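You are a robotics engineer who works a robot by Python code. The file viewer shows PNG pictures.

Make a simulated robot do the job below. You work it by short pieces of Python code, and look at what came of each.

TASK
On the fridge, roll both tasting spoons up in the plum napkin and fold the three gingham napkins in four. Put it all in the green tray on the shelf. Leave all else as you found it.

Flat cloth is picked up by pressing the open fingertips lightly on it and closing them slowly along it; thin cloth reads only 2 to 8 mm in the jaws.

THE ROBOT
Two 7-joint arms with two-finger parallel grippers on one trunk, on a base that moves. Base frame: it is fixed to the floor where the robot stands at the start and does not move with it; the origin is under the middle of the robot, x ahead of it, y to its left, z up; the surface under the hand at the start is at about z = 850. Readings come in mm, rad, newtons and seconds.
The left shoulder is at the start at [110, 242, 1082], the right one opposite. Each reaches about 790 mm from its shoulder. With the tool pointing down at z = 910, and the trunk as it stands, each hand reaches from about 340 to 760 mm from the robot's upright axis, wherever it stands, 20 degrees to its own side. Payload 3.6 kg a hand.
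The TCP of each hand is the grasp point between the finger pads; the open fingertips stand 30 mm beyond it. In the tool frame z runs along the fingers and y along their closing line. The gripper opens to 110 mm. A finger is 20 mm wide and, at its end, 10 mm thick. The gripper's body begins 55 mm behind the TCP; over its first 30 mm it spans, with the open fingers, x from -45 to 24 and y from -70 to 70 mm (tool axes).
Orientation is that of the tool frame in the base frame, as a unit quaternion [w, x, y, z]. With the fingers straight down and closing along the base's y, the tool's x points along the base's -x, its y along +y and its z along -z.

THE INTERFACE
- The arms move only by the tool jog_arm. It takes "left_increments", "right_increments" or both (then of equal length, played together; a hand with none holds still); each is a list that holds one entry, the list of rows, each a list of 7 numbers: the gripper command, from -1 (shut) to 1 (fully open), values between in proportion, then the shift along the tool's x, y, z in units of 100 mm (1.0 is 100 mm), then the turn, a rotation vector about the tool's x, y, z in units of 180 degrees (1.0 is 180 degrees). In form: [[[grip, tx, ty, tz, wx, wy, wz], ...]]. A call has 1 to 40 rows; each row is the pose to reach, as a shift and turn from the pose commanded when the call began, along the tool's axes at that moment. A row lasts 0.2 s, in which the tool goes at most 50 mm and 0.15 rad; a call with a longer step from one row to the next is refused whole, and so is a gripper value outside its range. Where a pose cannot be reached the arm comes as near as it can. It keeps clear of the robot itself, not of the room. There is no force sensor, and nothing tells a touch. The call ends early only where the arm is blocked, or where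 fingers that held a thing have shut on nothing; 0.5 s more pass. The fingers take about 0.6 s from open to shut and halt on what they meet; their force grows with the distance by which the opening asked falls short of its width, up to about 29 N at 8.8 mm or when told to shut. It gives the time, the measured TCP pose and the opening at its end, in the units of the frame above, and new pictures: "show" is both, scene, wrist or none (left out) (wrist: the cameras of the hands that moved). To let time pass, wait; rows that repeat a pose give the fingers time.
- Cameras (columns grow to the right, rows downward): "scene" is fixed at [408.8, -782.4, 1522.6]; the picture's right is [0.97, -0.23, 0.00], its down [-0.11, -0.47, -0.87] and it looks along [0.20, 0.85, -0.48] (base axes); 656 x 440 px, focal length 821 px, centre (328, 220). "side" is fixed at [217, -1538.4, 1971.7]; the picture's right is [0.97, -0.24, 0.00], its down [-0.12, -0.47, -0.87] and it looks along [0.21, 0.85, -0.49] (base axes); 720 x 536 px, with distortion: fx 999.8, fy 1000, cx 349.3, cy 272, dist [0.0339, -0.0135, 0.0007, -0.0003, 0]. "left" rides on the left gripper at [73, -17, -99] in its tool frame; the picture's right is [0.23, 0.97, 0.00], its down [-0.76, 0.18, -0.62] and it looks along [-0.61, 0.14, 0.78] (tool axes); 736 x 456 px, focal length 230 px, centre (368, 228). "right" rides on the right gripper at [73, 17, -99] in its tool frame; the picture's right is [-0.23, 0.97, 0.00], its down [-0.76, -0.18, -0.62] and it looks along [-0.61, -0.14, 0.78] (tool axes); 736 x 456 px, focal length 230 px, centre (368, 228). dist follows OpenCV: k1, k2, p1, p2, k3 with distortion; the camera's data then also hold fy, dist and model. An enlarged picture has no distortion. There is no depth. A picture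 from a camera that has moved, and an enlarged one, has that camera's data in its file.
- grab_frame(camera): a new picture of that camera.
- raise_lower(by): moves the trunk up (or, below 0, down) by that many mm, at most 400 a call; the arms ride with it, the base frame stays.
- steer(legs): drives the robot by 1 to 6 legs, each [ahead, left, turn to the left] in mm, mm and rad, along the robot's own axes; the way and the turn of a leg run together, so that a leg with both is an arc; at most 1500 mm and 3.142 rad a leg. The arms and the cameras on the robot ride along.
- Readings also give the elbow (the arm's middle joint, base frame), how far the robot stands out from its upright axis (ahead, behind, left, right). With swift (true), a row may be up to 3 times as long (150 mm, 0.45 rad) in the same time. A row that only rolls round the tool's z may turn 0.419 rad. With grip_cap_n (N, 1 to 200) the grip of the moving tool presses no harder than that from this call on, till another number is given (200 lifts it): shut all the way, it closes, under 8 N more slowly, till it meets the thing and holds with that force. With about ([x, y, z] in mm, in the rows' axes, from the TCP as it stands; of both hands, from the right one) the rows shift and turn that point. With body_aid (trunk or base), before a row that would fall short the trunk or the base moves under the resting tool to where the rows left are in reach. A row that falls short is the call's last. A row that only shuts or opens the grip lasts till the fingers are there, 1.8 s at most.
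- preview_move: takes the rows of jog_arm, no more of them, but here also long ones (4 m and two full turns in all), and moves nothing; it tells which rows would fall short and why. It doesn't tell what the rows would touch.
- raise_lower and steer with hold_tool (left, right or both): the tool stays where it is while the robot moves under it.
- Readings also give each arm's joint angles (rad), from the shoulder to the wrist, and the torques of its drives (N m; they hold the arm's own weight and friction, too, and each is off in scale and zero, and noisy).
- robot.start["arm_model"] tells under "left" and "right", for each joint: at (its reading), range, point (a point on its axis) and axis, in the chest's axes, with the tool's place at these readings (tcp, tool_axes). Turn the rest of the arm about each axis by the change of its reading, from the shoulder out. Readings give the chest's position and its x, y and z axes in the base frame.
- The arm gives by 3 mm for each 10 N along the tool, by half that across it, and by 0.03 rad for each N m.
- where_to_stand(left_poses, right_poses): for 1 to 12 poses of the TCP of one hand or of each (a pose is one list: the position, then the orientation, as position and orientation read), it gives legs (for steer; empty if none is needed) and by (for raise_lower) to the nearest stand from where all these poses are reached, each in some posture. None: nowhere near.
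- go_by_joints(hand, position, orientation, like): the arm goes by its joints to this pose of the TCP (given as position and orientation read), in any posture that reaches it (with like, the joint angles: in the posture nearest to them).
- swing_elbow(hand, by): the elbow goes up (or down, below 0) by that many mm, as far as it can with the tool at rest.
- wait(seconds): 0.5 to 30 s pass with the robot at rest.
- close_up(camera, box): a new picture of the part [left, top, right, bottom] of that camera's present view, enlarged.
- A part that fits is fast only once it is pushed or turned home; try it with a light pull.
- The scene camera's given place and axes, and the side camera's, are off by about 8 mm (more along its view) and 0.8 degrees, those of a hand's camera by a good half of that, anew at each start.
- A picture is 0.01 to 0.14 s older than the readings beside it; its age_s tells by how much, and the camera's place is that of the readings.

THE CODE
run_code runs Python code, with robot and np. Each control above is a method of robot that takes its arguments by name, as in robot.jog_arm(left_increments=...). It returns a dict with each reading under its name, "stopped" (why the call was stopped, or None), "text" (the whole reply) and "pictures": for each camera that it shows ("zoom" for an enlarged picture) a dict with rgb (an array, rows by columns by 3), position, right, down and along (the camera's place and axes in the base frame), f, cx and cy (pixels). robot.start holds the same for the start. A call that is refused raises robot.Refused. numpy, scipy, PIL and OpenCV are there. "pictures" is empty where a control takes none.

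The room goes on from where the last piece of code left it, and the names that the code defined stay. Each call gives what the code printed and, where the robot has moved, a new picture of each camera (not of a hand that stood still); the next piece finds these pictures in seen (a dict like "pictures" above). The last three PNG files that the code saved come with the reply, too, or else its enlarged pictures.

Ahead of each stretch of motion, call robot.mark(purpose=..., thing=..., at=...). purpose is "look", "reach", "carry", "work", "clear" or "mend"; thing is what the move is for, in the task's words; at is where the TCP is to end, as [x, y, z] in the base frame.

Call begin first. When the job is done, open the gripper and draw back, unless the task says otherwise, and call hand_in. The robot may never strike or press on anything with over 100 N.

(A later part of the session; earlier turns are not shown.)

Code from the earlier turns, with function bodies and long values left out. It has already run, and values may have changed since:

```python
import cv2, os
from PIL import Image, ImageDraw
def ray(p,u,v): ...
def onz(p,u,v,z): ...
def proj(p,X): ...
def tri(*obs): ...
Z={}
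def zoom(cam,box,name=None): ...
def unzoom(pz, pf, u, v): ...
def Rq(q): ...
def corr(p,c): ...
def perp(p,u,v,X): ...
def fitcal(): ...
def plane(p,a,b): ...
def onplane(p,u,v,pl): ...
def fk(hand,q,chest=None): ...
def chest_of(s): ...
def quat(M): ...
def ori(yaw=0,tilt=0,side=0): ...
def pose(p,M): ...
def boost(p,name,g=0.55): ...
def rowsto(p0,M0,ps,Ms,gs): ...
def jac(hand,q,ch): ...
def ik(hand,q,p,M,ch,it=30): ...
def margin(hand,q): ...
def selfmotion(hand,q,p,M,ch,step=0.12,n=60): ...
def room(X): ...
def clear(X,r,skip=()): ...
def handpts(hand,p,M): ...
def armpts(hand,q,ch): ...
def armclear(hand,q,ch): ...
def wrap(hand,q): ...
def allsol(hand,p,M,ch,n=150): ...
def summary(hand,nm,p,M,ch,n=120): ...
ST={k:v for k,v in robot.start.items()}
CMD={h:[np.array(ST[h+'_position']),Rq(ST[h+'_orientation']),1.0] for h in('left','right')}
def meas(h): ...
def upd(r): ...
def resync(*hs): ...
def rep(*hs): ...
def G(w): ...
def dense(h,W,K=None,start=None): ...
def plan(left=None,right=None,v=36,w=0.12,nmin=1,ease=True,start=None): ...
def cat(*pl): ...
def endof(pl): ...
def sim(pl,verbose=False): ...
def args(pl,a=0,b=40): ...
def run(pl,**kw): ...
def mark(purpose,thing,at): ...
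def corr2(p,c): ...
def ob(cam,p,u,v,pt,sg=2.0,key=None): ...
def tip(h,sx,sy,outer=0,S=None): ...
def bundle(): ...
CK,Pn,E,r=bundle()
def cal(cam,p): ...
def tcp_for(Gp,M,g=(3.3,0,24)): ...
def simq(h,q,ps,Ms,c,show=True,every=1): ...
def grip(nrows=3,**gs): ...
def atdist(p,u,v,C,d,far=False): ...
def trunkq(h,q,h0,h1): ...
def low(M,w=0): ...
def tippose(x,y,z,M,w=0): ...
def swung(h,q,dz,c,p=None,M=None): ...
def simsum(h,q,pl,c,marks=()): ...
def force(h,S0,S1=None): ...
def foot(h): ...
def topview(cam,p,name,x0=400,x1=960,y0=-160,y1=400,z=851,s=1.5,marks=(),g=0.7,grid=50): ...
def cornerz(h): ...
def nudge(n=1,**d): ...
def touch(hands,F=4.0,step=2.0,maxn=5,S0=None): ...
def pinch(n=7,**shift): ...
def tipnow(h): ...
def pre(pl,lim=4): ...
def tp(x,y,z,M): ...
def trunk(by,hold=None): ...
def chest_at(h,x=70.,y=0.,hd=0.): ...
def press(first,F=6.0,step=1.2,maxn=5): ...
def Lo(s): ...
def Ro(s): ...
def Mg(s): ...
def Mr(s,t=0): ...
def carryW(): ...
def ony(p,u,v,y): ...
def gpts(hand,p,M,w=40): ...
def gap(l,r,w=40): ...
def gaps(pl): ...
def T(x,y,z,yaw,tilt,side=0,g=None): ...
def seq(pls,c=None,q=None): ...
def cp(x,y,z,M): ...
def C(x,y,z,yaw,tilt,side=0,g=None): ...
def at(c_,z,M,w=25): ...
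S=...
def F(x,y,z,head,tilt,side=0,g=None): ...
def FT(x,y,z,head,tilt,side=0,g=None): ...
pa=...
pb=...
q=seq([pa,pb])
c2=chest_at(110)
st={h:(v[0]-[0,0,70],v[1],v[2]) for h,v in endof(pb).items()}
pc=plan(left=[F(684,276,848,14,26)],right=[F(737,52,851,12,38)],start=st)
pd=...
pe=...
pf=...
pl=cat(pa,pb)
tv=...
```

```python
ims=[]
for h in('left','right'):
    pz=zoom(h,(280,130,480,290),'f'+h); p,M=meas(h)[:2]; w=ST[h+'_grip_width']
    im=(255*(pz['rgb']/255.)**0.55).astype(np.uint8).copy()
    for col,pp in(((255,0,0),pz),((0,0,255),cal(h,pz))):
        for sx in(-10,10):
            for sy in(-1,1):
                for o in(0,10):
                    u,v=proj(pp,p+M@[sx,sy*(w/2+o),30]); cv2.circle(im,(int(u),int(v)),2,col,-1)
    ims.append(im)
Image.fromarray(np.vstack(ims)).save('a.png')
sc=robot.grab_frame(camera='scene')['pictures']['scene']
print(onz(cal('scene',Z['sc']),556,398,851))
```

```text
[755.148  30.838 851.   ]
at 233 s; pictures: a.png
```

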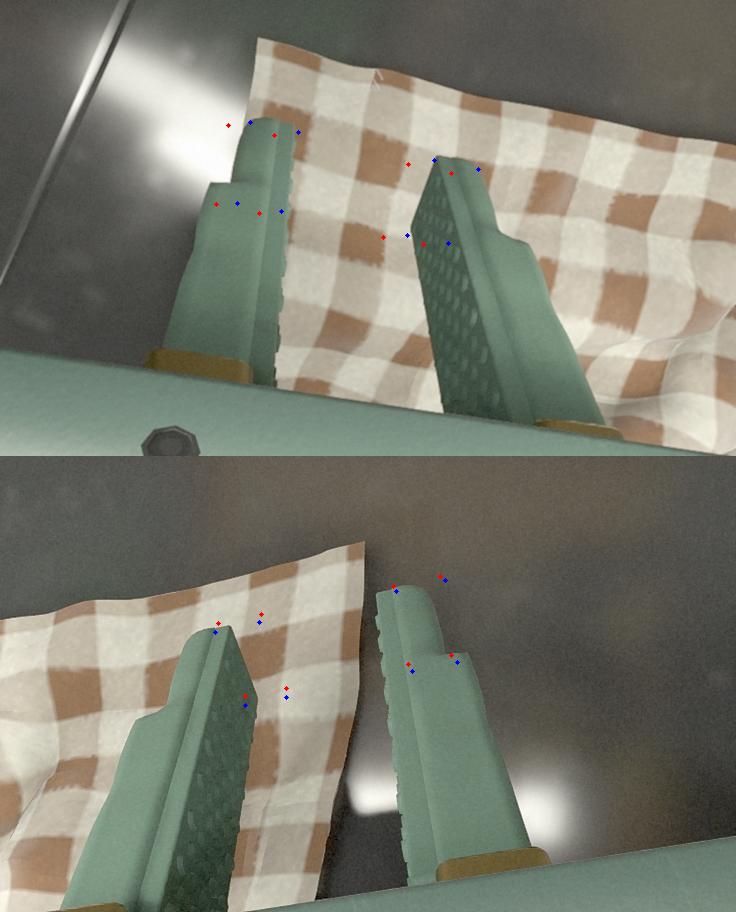

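```python
p=zoom('scene',(270,200,480,370),'sc2'); boost(p,'b.png',0.6)
boost(zoom('left',(560,170,640,250),'lC'),'a.png',0.6)
boost(zoom('right',(70,200,150,280),'rD'),'c.png',0.6)
```

```text
at 233 s; pictures: b.png, a.png, c.png
```

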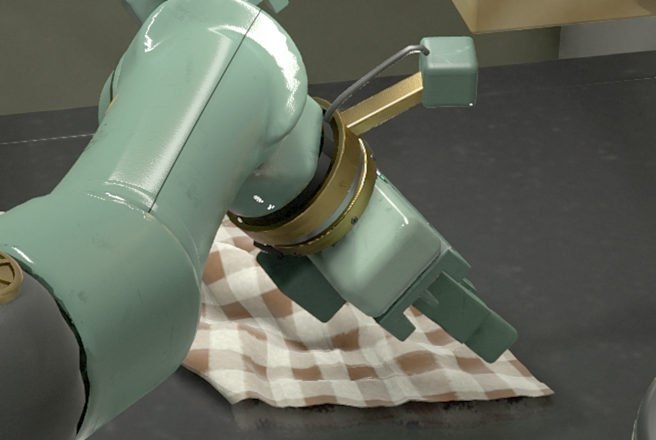

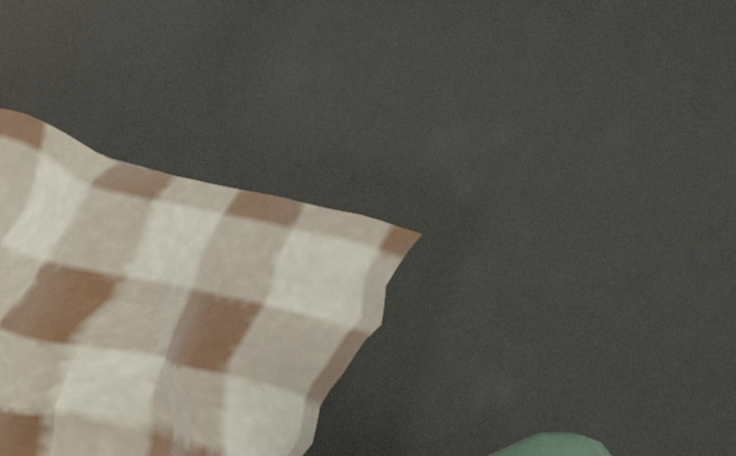

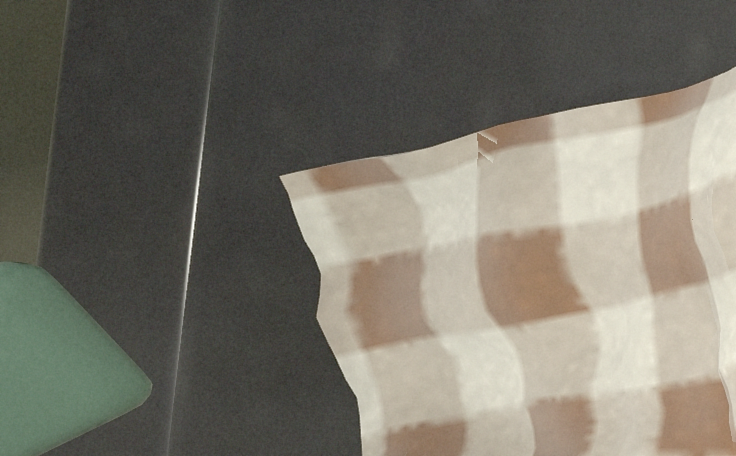

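```python
from scipy.optimize import least_squares
def synth(h,p,M):
    now=S[h]; pn,Mn=meas(h)[:2]; q={k:now[k] for k in('f','cx','cy')}
    q['position']=np.array(p)+M@(Mn.T@(now['position']-pn))
    for k in('right','down','along'): q[k]=M@(Mn.T@now[k])
    return q
r_old=synth('right',[614.5,-25.6,966.8],ori(-8,18)); r_h=synth('right',[680.2,-96.3,925],ori(-8,35)); l_h=synth('left',[697.9,74,924.4],ori(-42,38))
OB=[('right',Z['fright'],'C',364,86,0),('right',Z['rD'],'D',279,176,0),('right',r_old,'Co',443,197,1),('right',Z['brown1'],'A',527,23,2),('right',Z['brown1'],'B',392,364,2),('right',r_h,'A',613,82,3),('right',r_h,'B',338,147.5,3),
    ('left',Z['fleft'],'D',258,38,4),('left',Z['lC'],'C',422,234,4),('left',Z['A'],'Co',201,376,5),('left',l_h,'A',403,140,6),
    ('scene',Z['sc'],'Co',556,398,7),('scene',Z['sc2'],'C',553,394,7),('scene',Z['brown2'],'A',175,135,7)]
FO=[]
for h,L in(('right',[(10,-1,378,136),(10,1,232,170),(-10,1,257,241)]),('left',[(10,1,294,122),(10,-1,437,156),(-10,-1,412,232)])):
    p,M=meas(h)[:2]; w=ST[h+'_grip_width']
    for sx,sy,u,v in L:
        cands=[p+M@[a*9.5,b*w/2,29.5] for a in(-1,1) for b in(-1,1)]
        X=min(cands,key=lambda X:np.linalg.norm(proj(cal(h,Z['f'+h]),X)-[u+(20 if h=='right' else 0),v])); FO.append((h,Z['f'+h],X,u,v))
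names=['A','B','C','Co','D']; X0=np.array([[731,62,851],[701,-112,854],[754,35,851],[756,31,851],[695,307,851]],float)
def res(x,show=False):
    ck={'left':x[:6]*[1,1,1,.001,.001,.001],'right':x[6:12]*[1,1,1,.001,.001,.001],'scene':CK['scene']}
    X=dict(zip(names,X0+x[12:27].reshape(5,3))); off=x[27:].reshape(8,3); r=[]
    def err(p,P,u,v):
        o,d=ray(p,u,v); d=d/np.linalg.norm(d); e=(P-o)-d*((P-o)@d); return e
    for cam,p,n,u,v,k in OB:
        e=err(corr2(p,ck[cam]),X[n]-off[k],u,v); r+=list(e/1.0)
        if show: print(cam,n,e.round(1))
    for cam,p,P,u,v in FO:
        e=err(corr2(p,ck[cam]),P,u,v); r+=list(e/0.7)
        if show: print(cam,'finger',e.round(1))
    r+=list(x[:12]/([4,4,4,7,7,7]*2))+list(off.ravel()/3)+[(X[n][2]-850.5)/2.5 for n in names]+list((X['C']-X['Co'])/3)
    if show: print({n:X[n].round(1) for n in names},off.round(1))
    return np.array(r)
sol=least_squares(res,np.zeros(27+24)); res(sol.x,True); print(sol.x[:12].round(1))
```

```text
right C [-0.2 -0.1 -0.1]
right D [ 0.4 -0.2 -0.4]
right Co [-0.1  0.1 -0.2]
right A [0.1 0.  0.1]
right B [ 0. -0.  0.]
right A [ 0.  -0.1 -0.1]
right B [-0.  0. -0.]
left D [-0.4  0.2 -0.1]
left C [ 0.3 -0.2  0.4]
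left Co [ 0.   0.3 -0.3]
left A [ 0.1 -0.1  0.2]
scene Co [0.1 0.1 0.2]
scene C [-0.  -0.1 -0.1]
scene A [-0.2  0.1  0.1]
right finger [-0.3  0.8 -0. ]
right finger [ 0.4 -0.1  0.1]
right finger [-0.3 -0.6 -0.2]
left finger [-0.4 -1.   0. ]
left finger [-0.1  0.3 -0.1]
left finger [ 0.3  1.  -0.3]
{'A': array([735.5,  63.7, 849.3]), 'B': array([ 708.5, -114.8,  850.6]), 'C': array([754.7,  37.2, 850. ]), 'Co': array([754.8,  33.1, 851.1]), 'D': array([691.9, 307.4, 853.1])} [[ 1.9 -3.1 -4.2]
 [-1.2  0.8 -1.4]
 [ 0.9  0.3  0.7]
 [-0.1 -0.7 -1. ]
 [-1.4 -0.1  3.4]
 [ 0.   2.3 -2.3]
 [ 0.9 -0.6  1.4]
 [-0.9  1.1  0.9]]
[-6.1  1.7  5.8  2.1  6.2 -0.6  3.5 -2.5  9.9  3.6  9.5  3.8]
at 233 s; pictures: none, as the robot has not moved
```

```python
FO2=[]
for h,pz,X,u,v in FO:
    p,M=meas(h)[:2]; l=M.T@(X-p); l[1]+=np.sign(l[1])*1.2; FO2.append((h,pz,p+M@l,u,v))
FO=FO2
sol=least_squares(res,np.zeros(27+24)); res(sol.x,True); print(sol.x[:12].round(1))
CK['left']=sol.x[:6]*[1,1,1,.001,.001,.001]; CK['right']=sol.x[6:12]*[1,1,1,.001,.001,.001]
for z in(848,851,854): print(z,'C',onz(cal('right',Z['fright']),364,86,z).round(1),onz(cal('right',Z['fright']),358,215,z).round(1),'D',onz(cal('left',Z['fleft']),258,38,z).round(1),onz(cal('left',Z['fleft']),243,135,z).round(1))
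```

```text
right C [-0.2 -0.1 -0.1]
right D [ 0.4 -0.3 -0.5]
right Co [-0.1  0.  -0.2]
right A [0.  0.1 0. ]
right B [-0.  -0.1 -0. ]
right A [ 0.1 -0.2 -0.2]
right B [0.  0.1 0. ]
left D [-0.4  0.3 -0. ]
left C [ 0.2 -0.2  0.3]
left Co [ 0.   0.3 -0.2]
left A [ 0.1 -0.1  0.2]
scene Co [0.1 0.1 0.1]
scene C [ 0.  -0.1 -0.2]
scene A [-0.2  0.2  0.1]
right finger [-0.1 -0.4 -0.1]
right finger [0.2 0.4 0.2]
right finger [-0.2  0.  -0. ]
left finger [-0.7 -0.1 -0. ]
left finger [-0.1 -0.3  0.1]
left finger [ 0.8  0.5 -0.2]
{'A': array([735.7,  64.5, 849.1]), 'B': array([ 708.6, -115.5,  850.4]), 'C': array([754.6,  36.7, 850.8]), 'Co': array([754.7,  32.8, 851.6]), 'D': array([691.2, 309.2, 853.8])} [[ 2.  -3.6 -5.1]
 [-1.2  0.4 -1.4]
 [-0.2 -0.   0.3]
 [ 0.8 -1.3 -1.2]
 [-2.2  1.1  2.3]
 [ 0.4  2.8 -2.2]
 [ 1.2 -0.5  1.8]
 [-0.9  1.2  1.1]]
[-6.   2.4  2.   1.7  6.1 -1.2  3.6 -2.1  7.2  3.   7.7  3.7]
848 C [755.6  41.3 848. ] [717.   42.1 848. ] D [694.4 308.  848. ] [666.8 300.5 848. ]
851 C [754.5  41.  851. ] [716.6  41.7 851. ] D [693.9 307.8 851. ] [666.7 300.4 851. ]
854 C [753.5  40.7 854. ] [716.2  41.4 854. ] D [693.5 307.6 854. ] [666.7 300.4 854. ]
at 233 s; pictures: none, as the robot has not moved
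```

```python
def lay_on(z,**kw):
    pass
pl=plan(left=[F(682,285,866,15,26,0,G(28)),F(684.4,285.7,844.5,15,26,0,G(28))],right=[F(732,60,870,8,39,0,G(28)),F(737,61,850,8,39,0,G(28))],v=18)
if pre(pl):
    run(pl)
    def sag(): 
        for h in('left','right'): print(h,'cmd',round(CMD[h][0][2]+low(CMD[h][1],ST[h+'_grip_width']),1),'meas',round(cornerz(h),1))
    sag()
    def tips(name='a.png',cams=('left','right'),box=(290,125,470,245),g=0.6):
        Image.fromarray((255*(np.vstack([zoom(h,box,'t'+h)['rgb'] for h in cams])/255.)**g).astype(np.uint8)).save(name)
    tips()
```

```text
sim left 6 margin (0.88, 4, 0) {} end q [ 1.43  0.72 -1.65  1.43  1.32 -1.26 -1.62] elb [ 377.  427. 1132.]
sim right 6 margin (0.08, 5, 0) {} end q [ 1.37 -0.15 -1.61  0.76 -2.71  1.08  0.78] elb [ 421. -166. 1100.]
left p [680.5 284.1 878. ] err [ 0.1 -0.5  2.2] rot 0.012 w 27.1 q [ 1.43  0.73 -1.65  1.44  1.3  -1.26 -1.61] elb [ 377.  427. 1133.] ('fridge', 62)
right p [725.6  59.5 880.8] err [-0.4  0.   1.2] rot 0.011 w 27.4 q [ 1.43 -0.15 -1.78  0.77 -2.57  1.01  0.88] elb [ 426. -166. 1116.] ('fridge', 50)
t 235.0 chest [113.9, -0.4, 1205.3] base [70.3, -1.0, 0.0]
left cmd 844.5 meas 846.7
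right cmd 850.0 meas 851.3
at 235 s; pictures: scene, right, left, side, a.png
```

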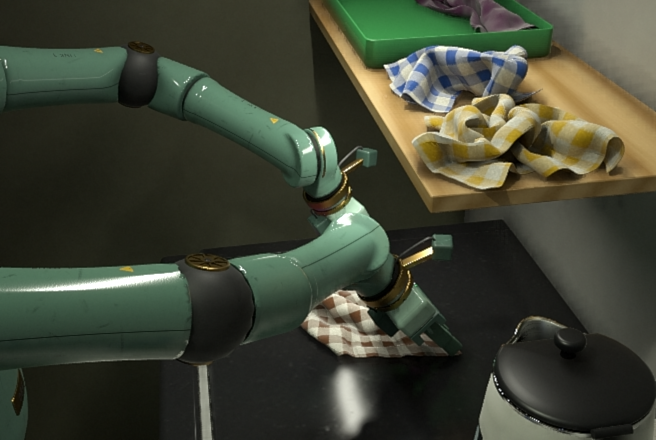

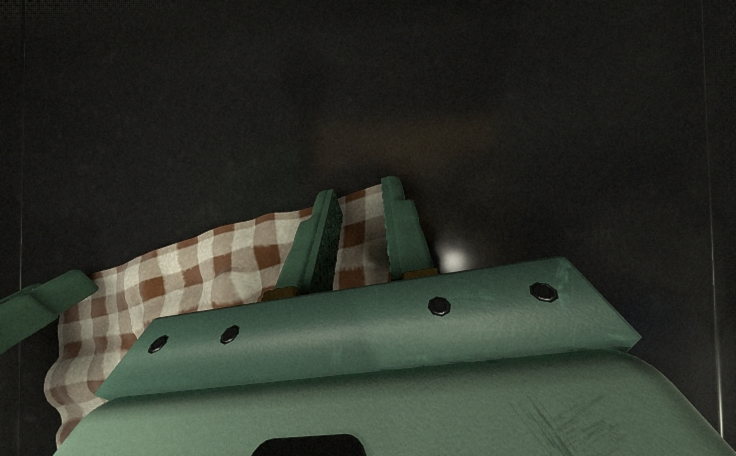

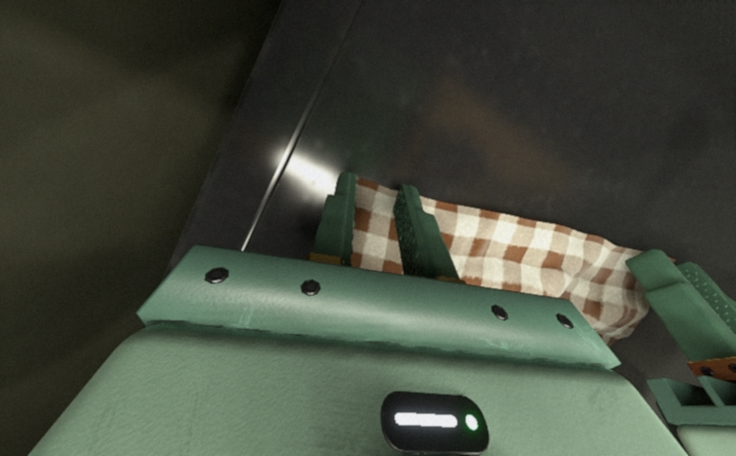

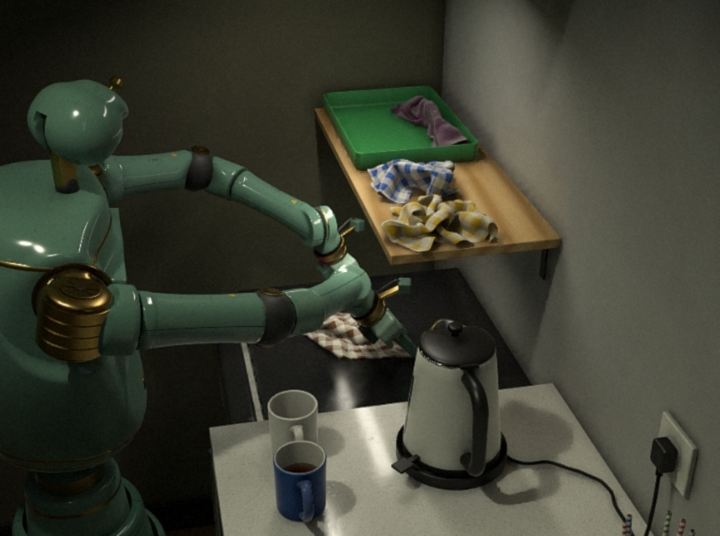

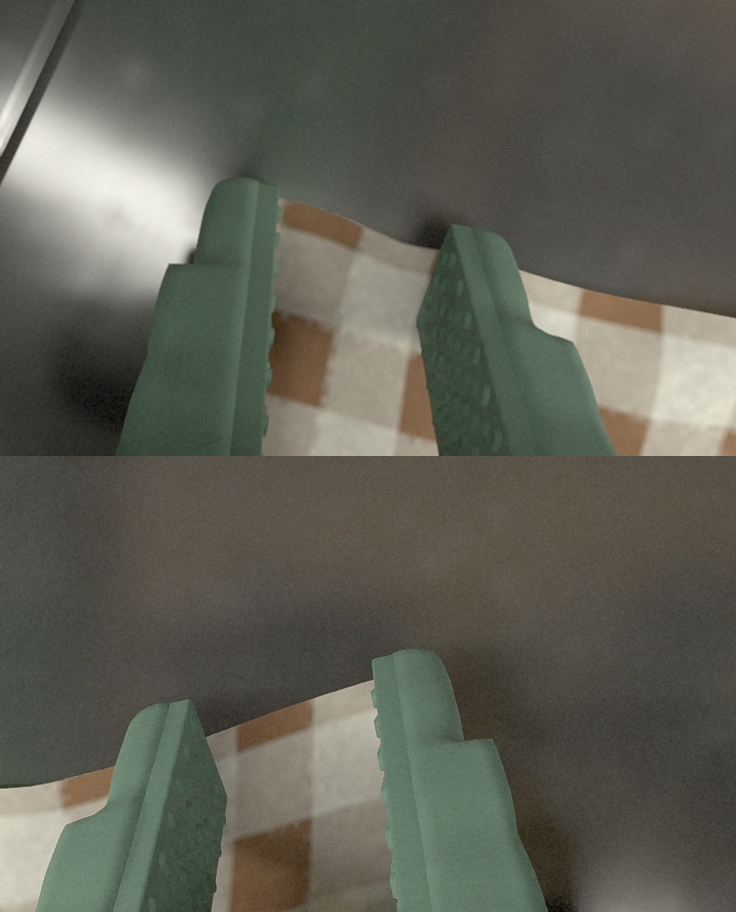

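```python
def pinch2(n=6,**d):
    """d[h]=(dz first, shift while closing)"""
    pl={}
    for h,(dz,sh) in d.items():
        p,M,g=CMD[h]; t=np.r_[0,np.linspace(0,1,n+1)[1:],1]
        pl[h]=(p+[0,0,dz]+t[:,None]*np.array(sh,float),np.array([M]*len(t)),g+(-1-g)*t)
    return run(pl)
e=np.array([0.23,-0.97,0])
pinch2(left=(-1.2,e*10),right=(-2.8,-e*10)); sag(); tips()
```

```text
left p [682.2 275.2 877.7] err [-0.5  0.3  3.1] rot 0.015 w 1.7 q [ 1.43  0.7  -1.65  1.43  1.3  -1.27 -1.59] elb [ 381.  421. 1132.] ('fridge', 61)
right p [723.9  68.  880.6] err [ 0.2 -1.2  3.8] rot 0.015 w 2.3 q [ 1.43 -0.19 -1.78  0.73 -2.57  1.01  0.88] elb [ 422. -155. 1115.] ('fridge', 50)
t 236.8 chest [113.0, -0.3, 1205.2] base [70.3, -1.0, 0.0]
left cmd 843.3 meas 846.4
right cmd 847.2 meas 851.1
at 237 s; pictures: scene, right, left, side, a.png
```

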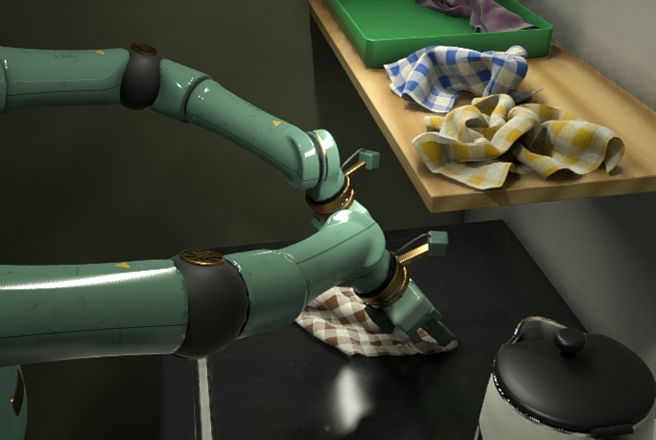

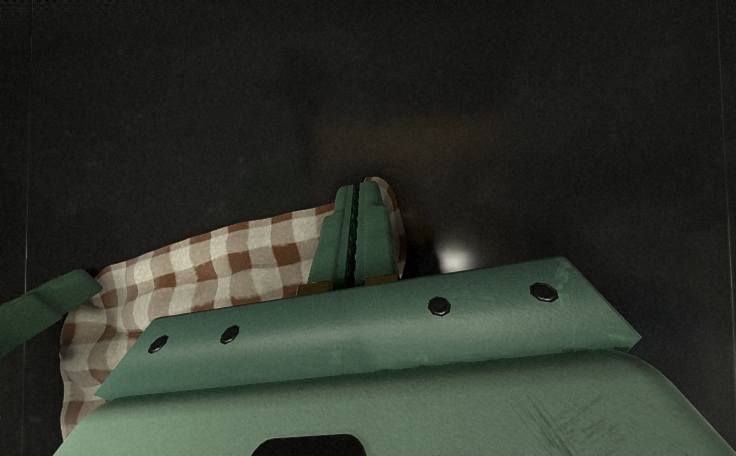

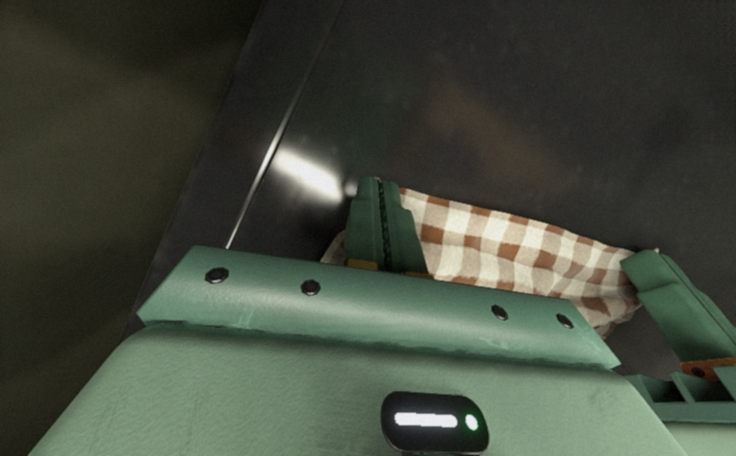

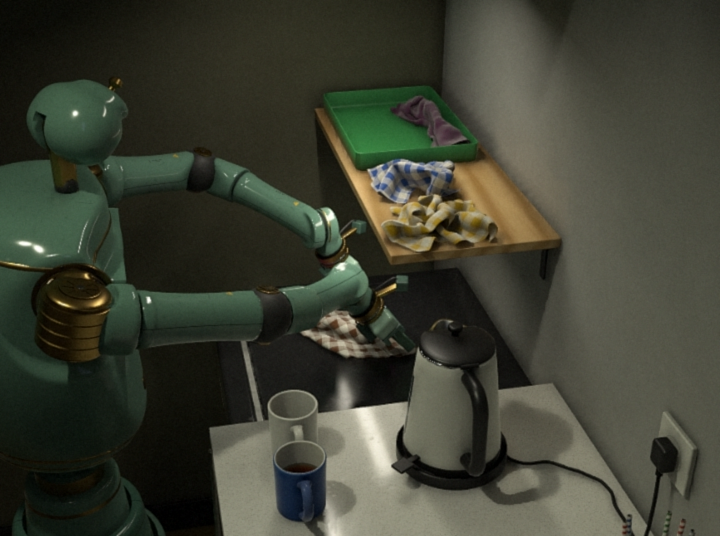

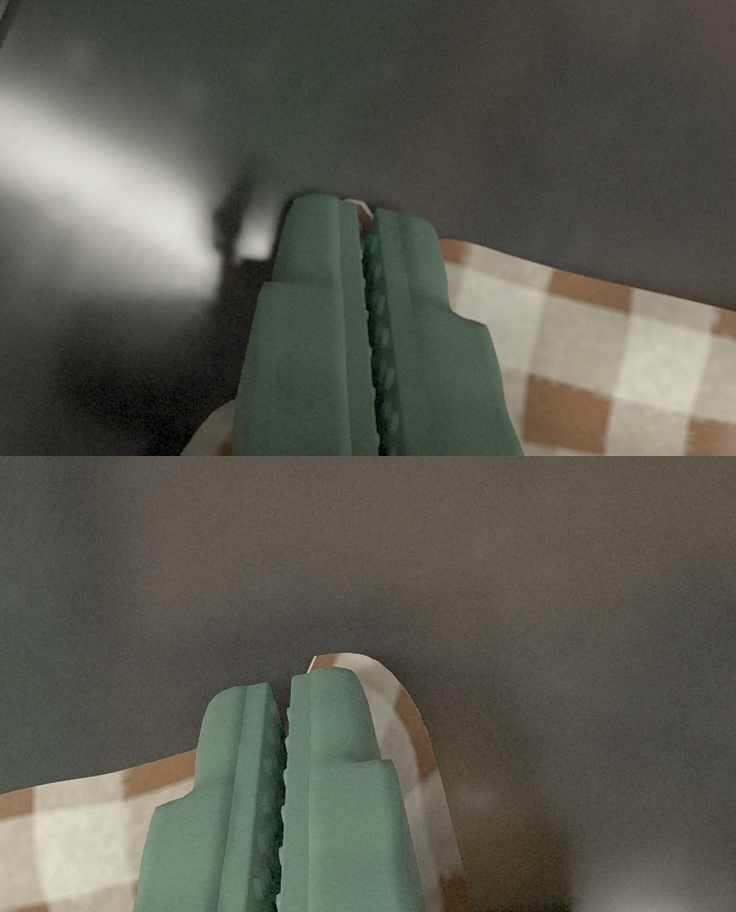

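```python
def two(x,y,z,head,tl,tr,d=213,hl=0,hr=0):
    e=np.array([-np.sin(np.radians(head)),np.cos(np.radians(head))])*d/2
    return F(x+e[0],y+e[1],z,head+hl,tl),F(x-e[0],y-e[1],z,head+hr,tr)
def plan2(W,**kw): return plan(left=[w[0] for w in W],right=[w[1] for w in W],**kw)
def span(pl):
    c=lambda p,M:p+M@[-10*np.sign(M[2,0]),0,30]
    return [round(float(np.linalg.norm(c(a,A)-c(b,B)))) for a,A,b,B in zip(*pl['left'][:2],*pl['right'][:2])]
W=[two(702,168,868,12,27,39,211,2,-4),two(650,125,945,7,32,41,212,2,-4),two(596,92,1050,2,38,43,213,2,-4),two(600,85,1146,-2,42,45,213,2,-4)]
pl=plan2(W,v=34); print(span(pl),gaps(pl))
if pre(pl):
    mark('work','brown gingham napkin',pl['left'][0][-1]); run(pl)
    boost(zoom('scene',(200,100,440,360),'sc'),'b.png',0.6)
```

```text
[211, 211, 211, 212, 212, 212, 213, 213, 213, 213, 213, 213, 213] 62.2
sim left 13 margin (0.37, 4, 9) {'shelf': (17, 5)} end q [ 1.96  0.84 -1.49  2.08  1.72 -1.79 -1.33] elb [ 354.  454. 1265.]
sim right 13 margin (0.15, 5, 5) {'shelf': (12, 5)} end q [ 2.16  0.25 -1.71  1.85 -2.52  1.84  1.13] elb [ 412. -292. 1336.]
left p [ 590.4  190.4 1173.5] err [-0.7 -1.  -1.5] rot 0.009 w 1.7 q [ 1.95  0.84 -1.48  2.1   1.72 -1.81 -1.31] elb [ 356.  455. 1262.] ('wallL', 67)
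right p [ 581.8  -20.3 1173.2] err [-0.4 -0.3 -1.1] rot 0.004 w 1.7 q [ 2.25  0.24 -1.81  1.86 -2.4   1.74  1.22] elb [ 402. -287. 1358.] ('shelf', 90)
t 239.8 chest [115.0, 0.2, 1205.4] base [70.2, -1.0, 0.0]
at 241 s; pictures: scene, right, left, side, b.png
```

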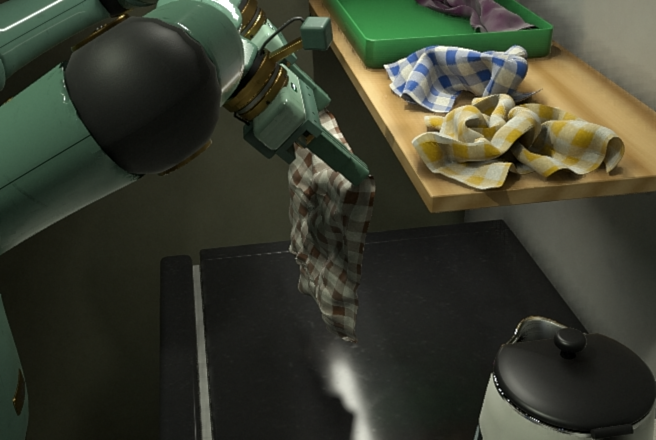

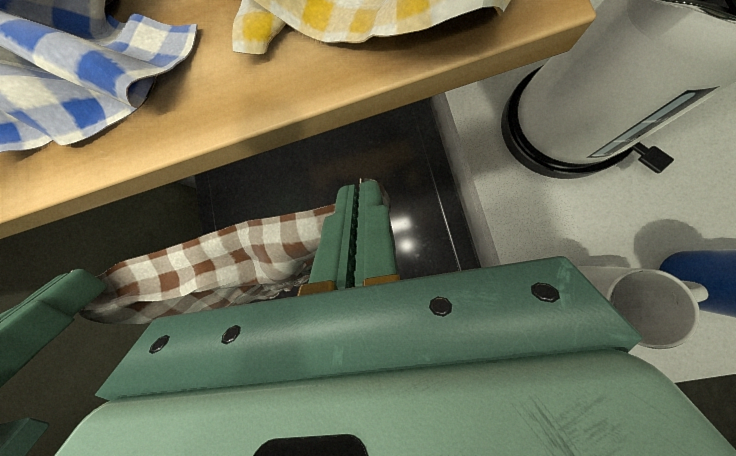

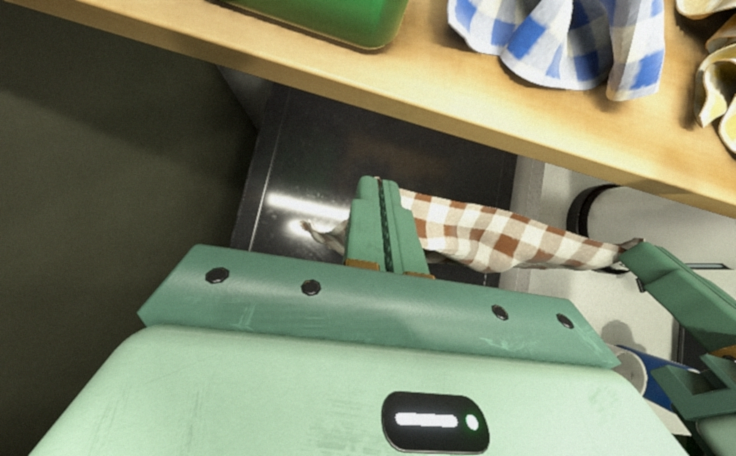

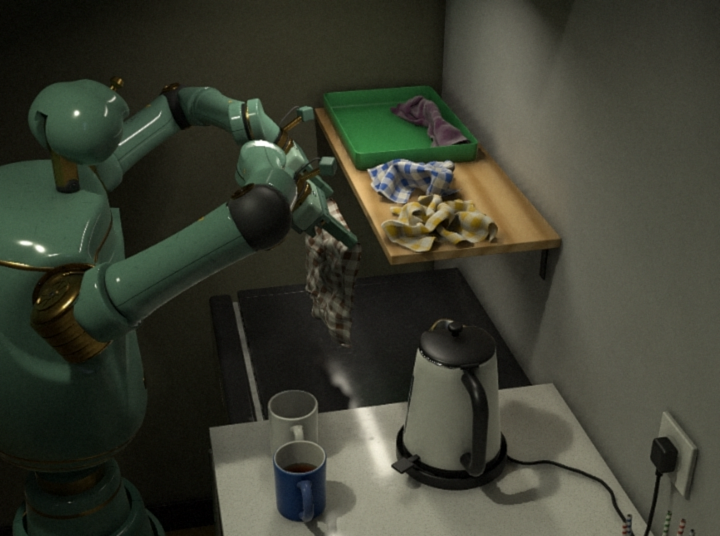

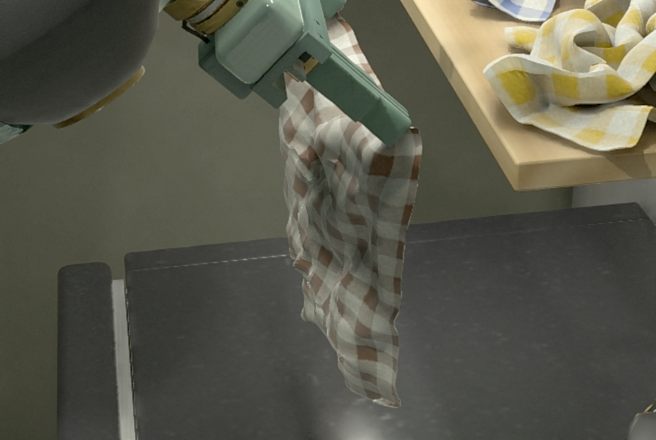

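```python
sc=cal('scene',Z['sc'])
for y in(-55,-40,-25): print(y,ony(sc,400,406,y).round(),ony(sc,420,129,y).round())
for y in(215,235): print(y,ony(sc,303,318,y).round())
def F(x,y,z,head,tilt,side=0,g=None):
    M=ori(head-180,-tilt,side); return (np.array([x,y,z],float)-M@[-10,0,30],M,g)
def span(pl): return [round(float(np.linalg.norm(a+A@[-10,0,30]-b-B@[-10,0,30]))) for a,A,b,B in zip(*pl['left'][:2],*pl['right'][:2])]
W=[two(616,85,1130,-2,43,45,213,2,-4),two(570,85,1092,-2,32,34,213,2,-3),two(495,85,1030,-2,10,13,213,2,-2),two(428,85,975,-2,-12,-8,213,2,-2)]
pl=plan2(W,v=26,w=0.1); print(span(pl),gaps(pl)); pre(pl)
W2=[two(470,85,975,-2,-4,0,213,2,-2),two(540,85,950,-2,10,14,213,2,-2),two(580,85,895,-2,20,25,213,2,-2)]
seq([pl,plan2(W2,start=endof(pl),v=26)]);
```

```text
-55 [597. -55. 964.] [ 609.  -55. 1165.]
-40 [601. -40. 953.] [ 613.  -40. 1157.]
-25 [605. -25. 941.] [ 617.  -25. 1150.]
215 [582. 215. 862.]
235 [585. 235. 849.]
[213, 213, 213, 213, 213, 213, 213, 213, 213, 213, 213, 213, 213] 62.3
sim left 13 margin (0.38, 4, 5) {} end q [ 1.78  0.83 -1.71  2.07  2.37 -1.87 -1.32] elb [ 366.  453. 1216.]
sim right 13 margin (0.44, 5, 1) {} end q [ 1.79  0.31 -1.71  1.91 -1.91  1.72  1.11] elb [ 439. -310. 1227.]
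part 0 gap 62.3
   left 13 bad 0 margin (np.float64(0.38), 4, 5) {} end q [ 1.78  0.83 -1.71  2.07  2.37 -1.87 -1.32] elb [ 366.  453. 1216.]
   right 13 bad 0 margin (np.float64(0.44), 5, 1) {} end q [ 1.79  0.31 -1.71  1.91 -1.91  1.72  1.11] elb [ 439. -310. 1227.]
part 1 gap 68.6
   left 9 bad 0 margin (np.float64(0.46), 4, 0) {} end q [ 1.49  0.77 -1.61  1.89  1.49 -1.55 -1.48] elb [ 373.  438. 1149.]
   right 9 bad 0 margin (np.float64(0.38), 5, 8) {} end q [ 1.74  0.21 -1.94  1.72 -2.48  1.47  1.31] elb [ 445. -282. 1203.]
at 241 s; pictures: scene, side
```

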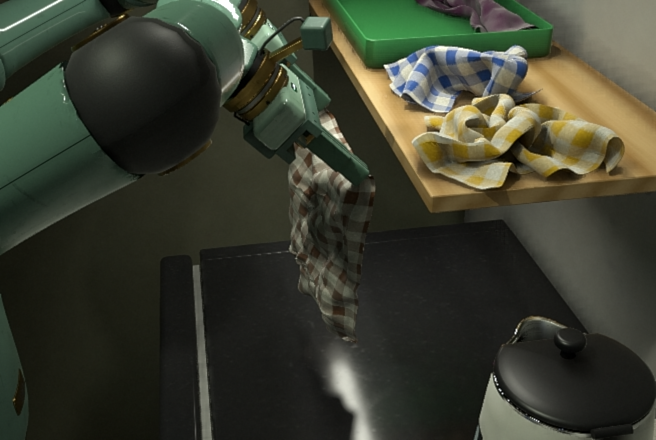

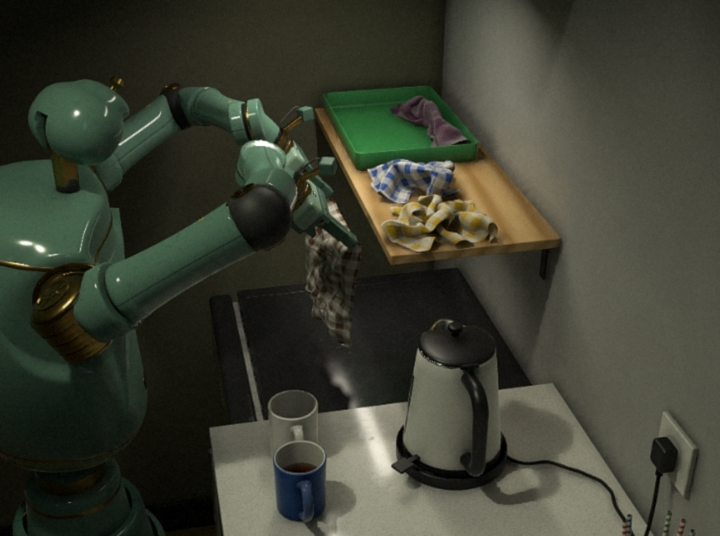

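```python
def side_by(name,*ps,g=0.5,axis=1):
    ims=[p['rgb'] for p in ps]; 
    if axis==1:
        h=min(i.shape[0] for i in ims); im=np.hstack([i[:h] for i in ims])
    else:
        w=min(i.shape[1] for i in ims); im=np.vstack([i[:,:w] for i in ims])
    Image.fromarray((255*(im/255.)**g).astype(np.uint8)).save(name)
side_by('a.png',zoom('scene',(270,160,400,255),'s1'),zoom('scene',(270,255,400,350),'s2'),axis=0)
side_by('b.png',zoom('side',(285,225,385,355),'s3'))
side_by('c.png',zoom('right',(140,220,340,330),'s4'),zoom('left',(280,190,400,270),'s5'),axis=0)
```

```text
at 241 s; pictures: a.png, b.png, c.png
```

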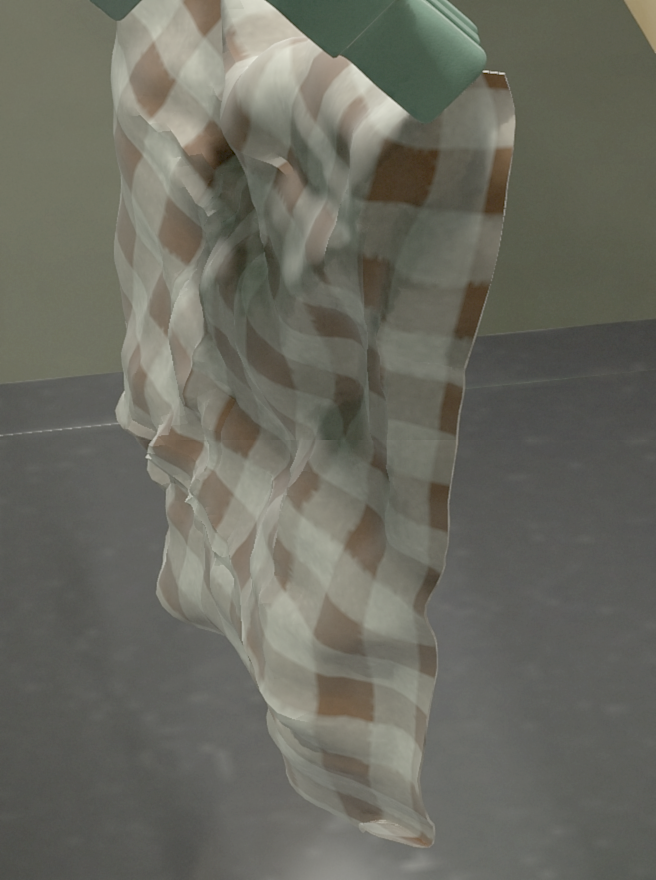

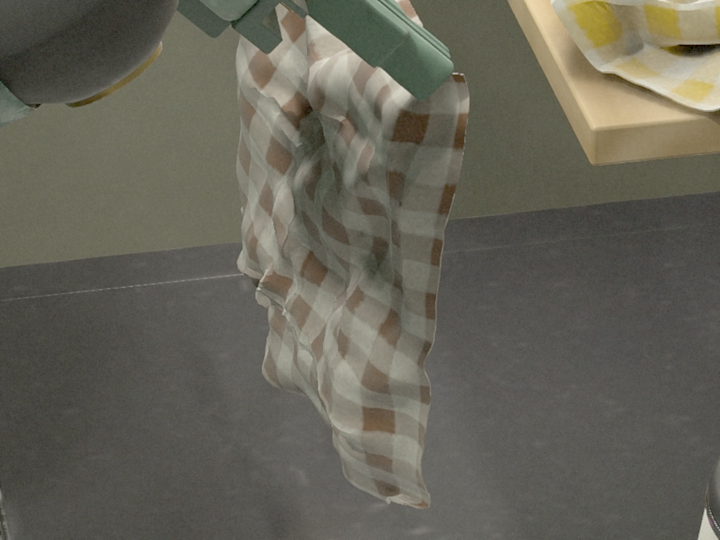

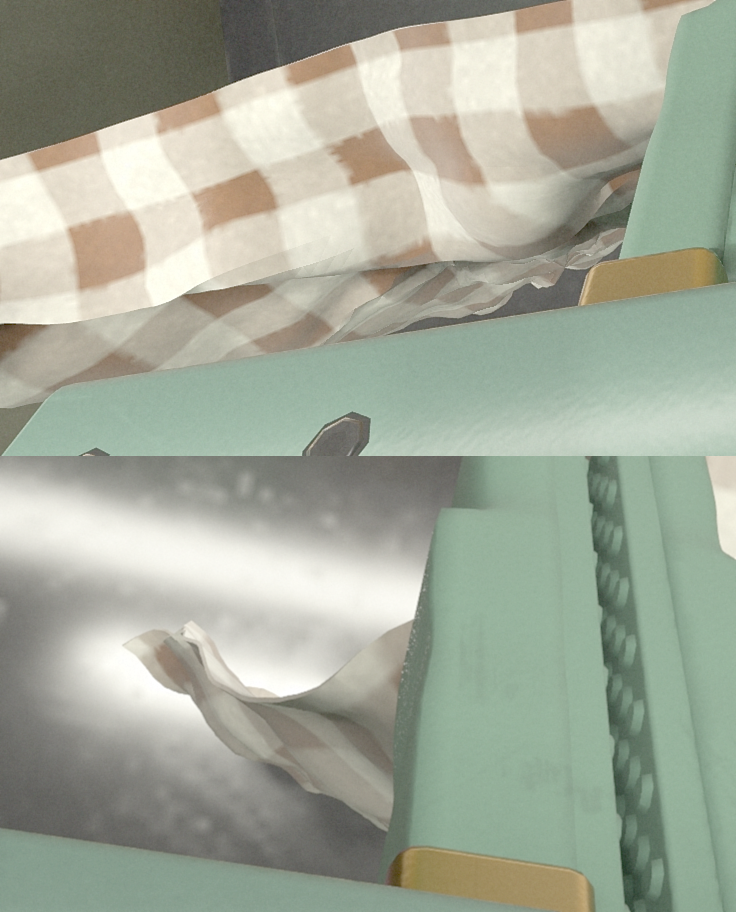

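```python
s1=cal('scene',Z['s1']);s2=cal('scene',Z['s2']);s3=cal('side',Z['s3']);s5=cal('left',Z['s5'])
print('BR',tri((s2,433,405),(s3,429,505)))
print('TR',tri((s1,505,74),(s3,464,74)))
print('mid R',tri((s2,427,170),(s3,424,365)))
print('a',tri((s2,160,160),(s3,265,375)),tri((s2,160,160),(s5,123,190)),tri((s2,160,160),(s5,188,167)))
print('b',tri((s1,118,415),(s3,239,268)),tri((s1,118,415),(s5,123,190)),tri((s1,118,415),(s5,188,167)))
print('c',tri((s2,290,335),(s3,345,475)))
```

```text
BR (array([607.576,   5.674, 914.247]), [0.4, 0.4])
TR (array([ 623.297,    3.099, 1136.171]), [0.2, 0.2])
mid R (array([ 596.707,  -29.753, 1012.299]), [0.1, 0.1])
a (array([560.349, 141.651, 910.07 ]), [0.3, 0.3]) (array([591.872, 287.121, 812.143]), [7.7, 7.7]) (array([595.709, 265.668, 826.797]), [15.0, 15.0])
b (array([556.192, 178.553, 950.663]), [1.0, 1.0]) (array([583.196, 275.388, 893.017]), [12.2, 12.2]) (array([586.49 , 257.487, 904.308]), [18.2, 18.2])
c (array([585.592,  81.785, 886.149]), [0.4, 0.4])
at 241 s; pictures: none, as the robot has not moved
```

```python
s4=cal('right',Z['s4'])
for z in(875,900,930): print(z,'left cam',onz(s5,123,190,z).round(),onz(s5,188,167,z).round(),onz(s5,385,372,z).round(),'right cam',onz(s4,535,287,z).round(),onz(s4,620,245,z).round(),onz(s4,350,345,z).round())
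for z in(875,900,930): print(z,'scene',onz(s2,433,405,z).round(),onz(s2,290,335,z).round(),onz(s2,160,160,z).round(),onz(s1,118,415,z).round())
print(CMD['left'][0],CMD['right'][0])
```

```text
875 left cam [596. 277. 875.] [607. 259. 875.] [554. 187. 875.] right cam [554. 194. 875.] [563. 145. 875.] [550. 301. 875.]
900 left cam [595. 273. 900.] [605. 256. 900.] [556. 189. 900.] right cam [554. 180. 900.] [563. 134. 900.] [551. 281. 900.]
930 left cam [593. 268. 930.] [603. 253. 930.] [557. 191. 930.] right cam [555. 163. 930.] [563. 121. 930.] [552. 256. 930.]
875 scene [620.  56. 875.] [588.  97. 875.] [569. 194. 875.] [576. 306. 875.]
900 scene [612.  24. 900.] [581.  64. 900.] [563. 157. 900.] [569. 265. 900.]
930 scene [602. -14. 930.] [573.  23. 930.] [555. 112. 930.] [562. 215. 930.]
[ 591.074  191.435 1174.986] [ 582.219  -19.957 1174.284]
at 241 s; pictures: none, as the robot has not moved
```

```python
r=robot.wait(seconds=0.7); upd(r); print(ST['time'] if 'time' in ST else r['text'][:80])
side_by('a.png',zoom('scene',(250,150,420,360),'s6'),zoom('left',(270,160,480,300),'s7'))
```

```text
clock: 241.2
left_position: [590.2, 190.9, 1173.0]
left_orientation: [0.001, 0.9
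at 242 s; pictures: scene, side, a.png
```

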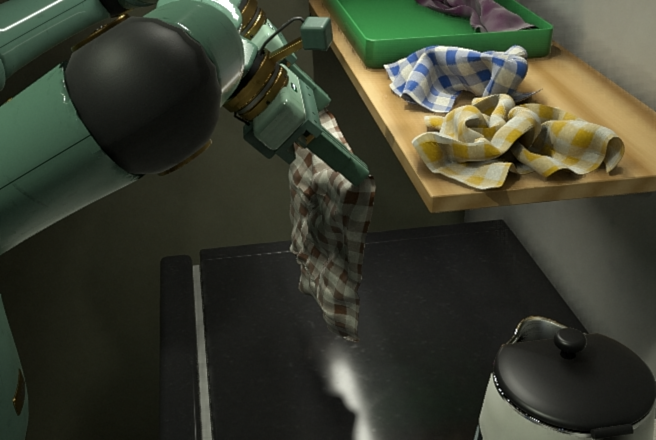

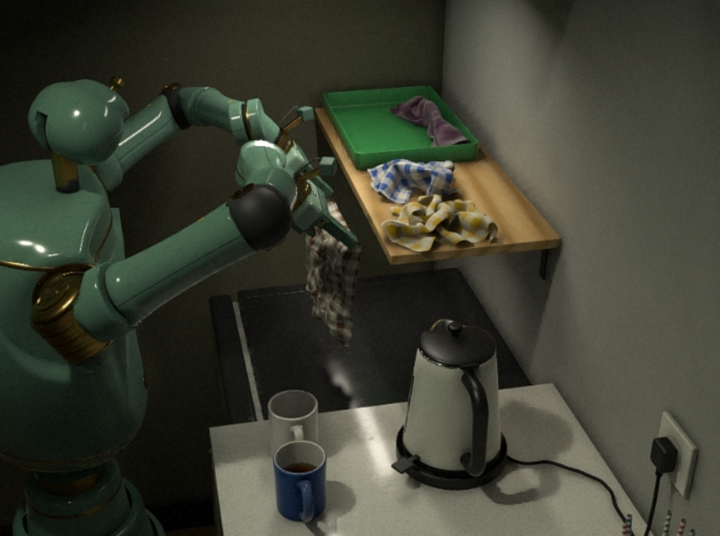

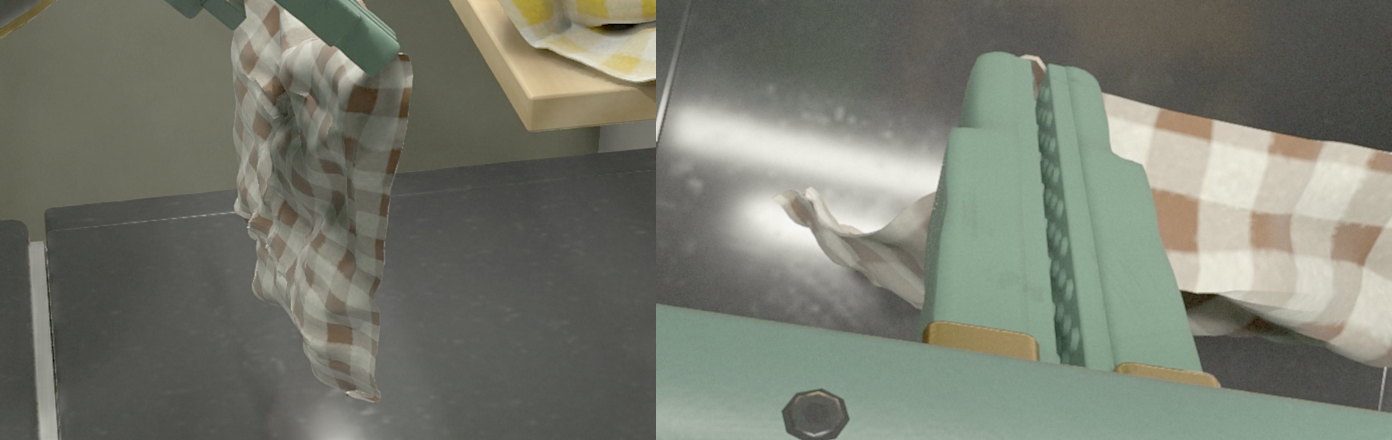

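```python
W=[two(618,85,1122,-2,43,45,215,2,-4),two(578,85,1082,-2,33,35,215,2,-3),two(500,85,1022,-2,11,14,215,2,-2),two(430,85,972,-2,-12,-8,215,2,-2)]
pl=plan2(W,v=26,w=0.1)
if pre(pl):
    mark('work','brown gingham napkin',pl['left'][0][-1]); run(pl)
    tv(400,700,-110,310,s=1.8)
    boost(zoom('scene',(150,200,440,400),'sc'),'b.png',0.6)
```

```text
sim left 13 margin (0.38, 4, 5) {} end q [ 1.77  0.83 -1.71  2.06  2.36 -1.87 -1.33] elb [ 366.  453. 1214.]
sim right 13 margin (0.41, 5, 1) {} end q [ 1.79  0.32 -1.71  1.9  -1.91  1.71  1.1 ] elb [ 439. -311. 1226.]
left p [449.6 191.5 997.1] err [-0.2 -0.9 -2.2] rot 0.012 w 1.7 q [ 1.76  0.83 -1.7   2.07  2.34 -1.87 -1.32] elb [ 366.  453. 1212.] ('wallL', 68)
right p [440.1 -23.9 998.4] err [-0.2 -0.5 -1.9] rot 0.005 w 1.7 q [ 1.78  0.32 -1.71  1.91 -1.92  1.72  1.1 ] elb [ 439. -312. 1224.] ('shelf', 105)
t 244.7 chest [114.9, 0.5, 1205.4] base [70.2, -1.0, 0.0]
at 245 s; pictures: scene, right, left, side, a.png, b.png
```

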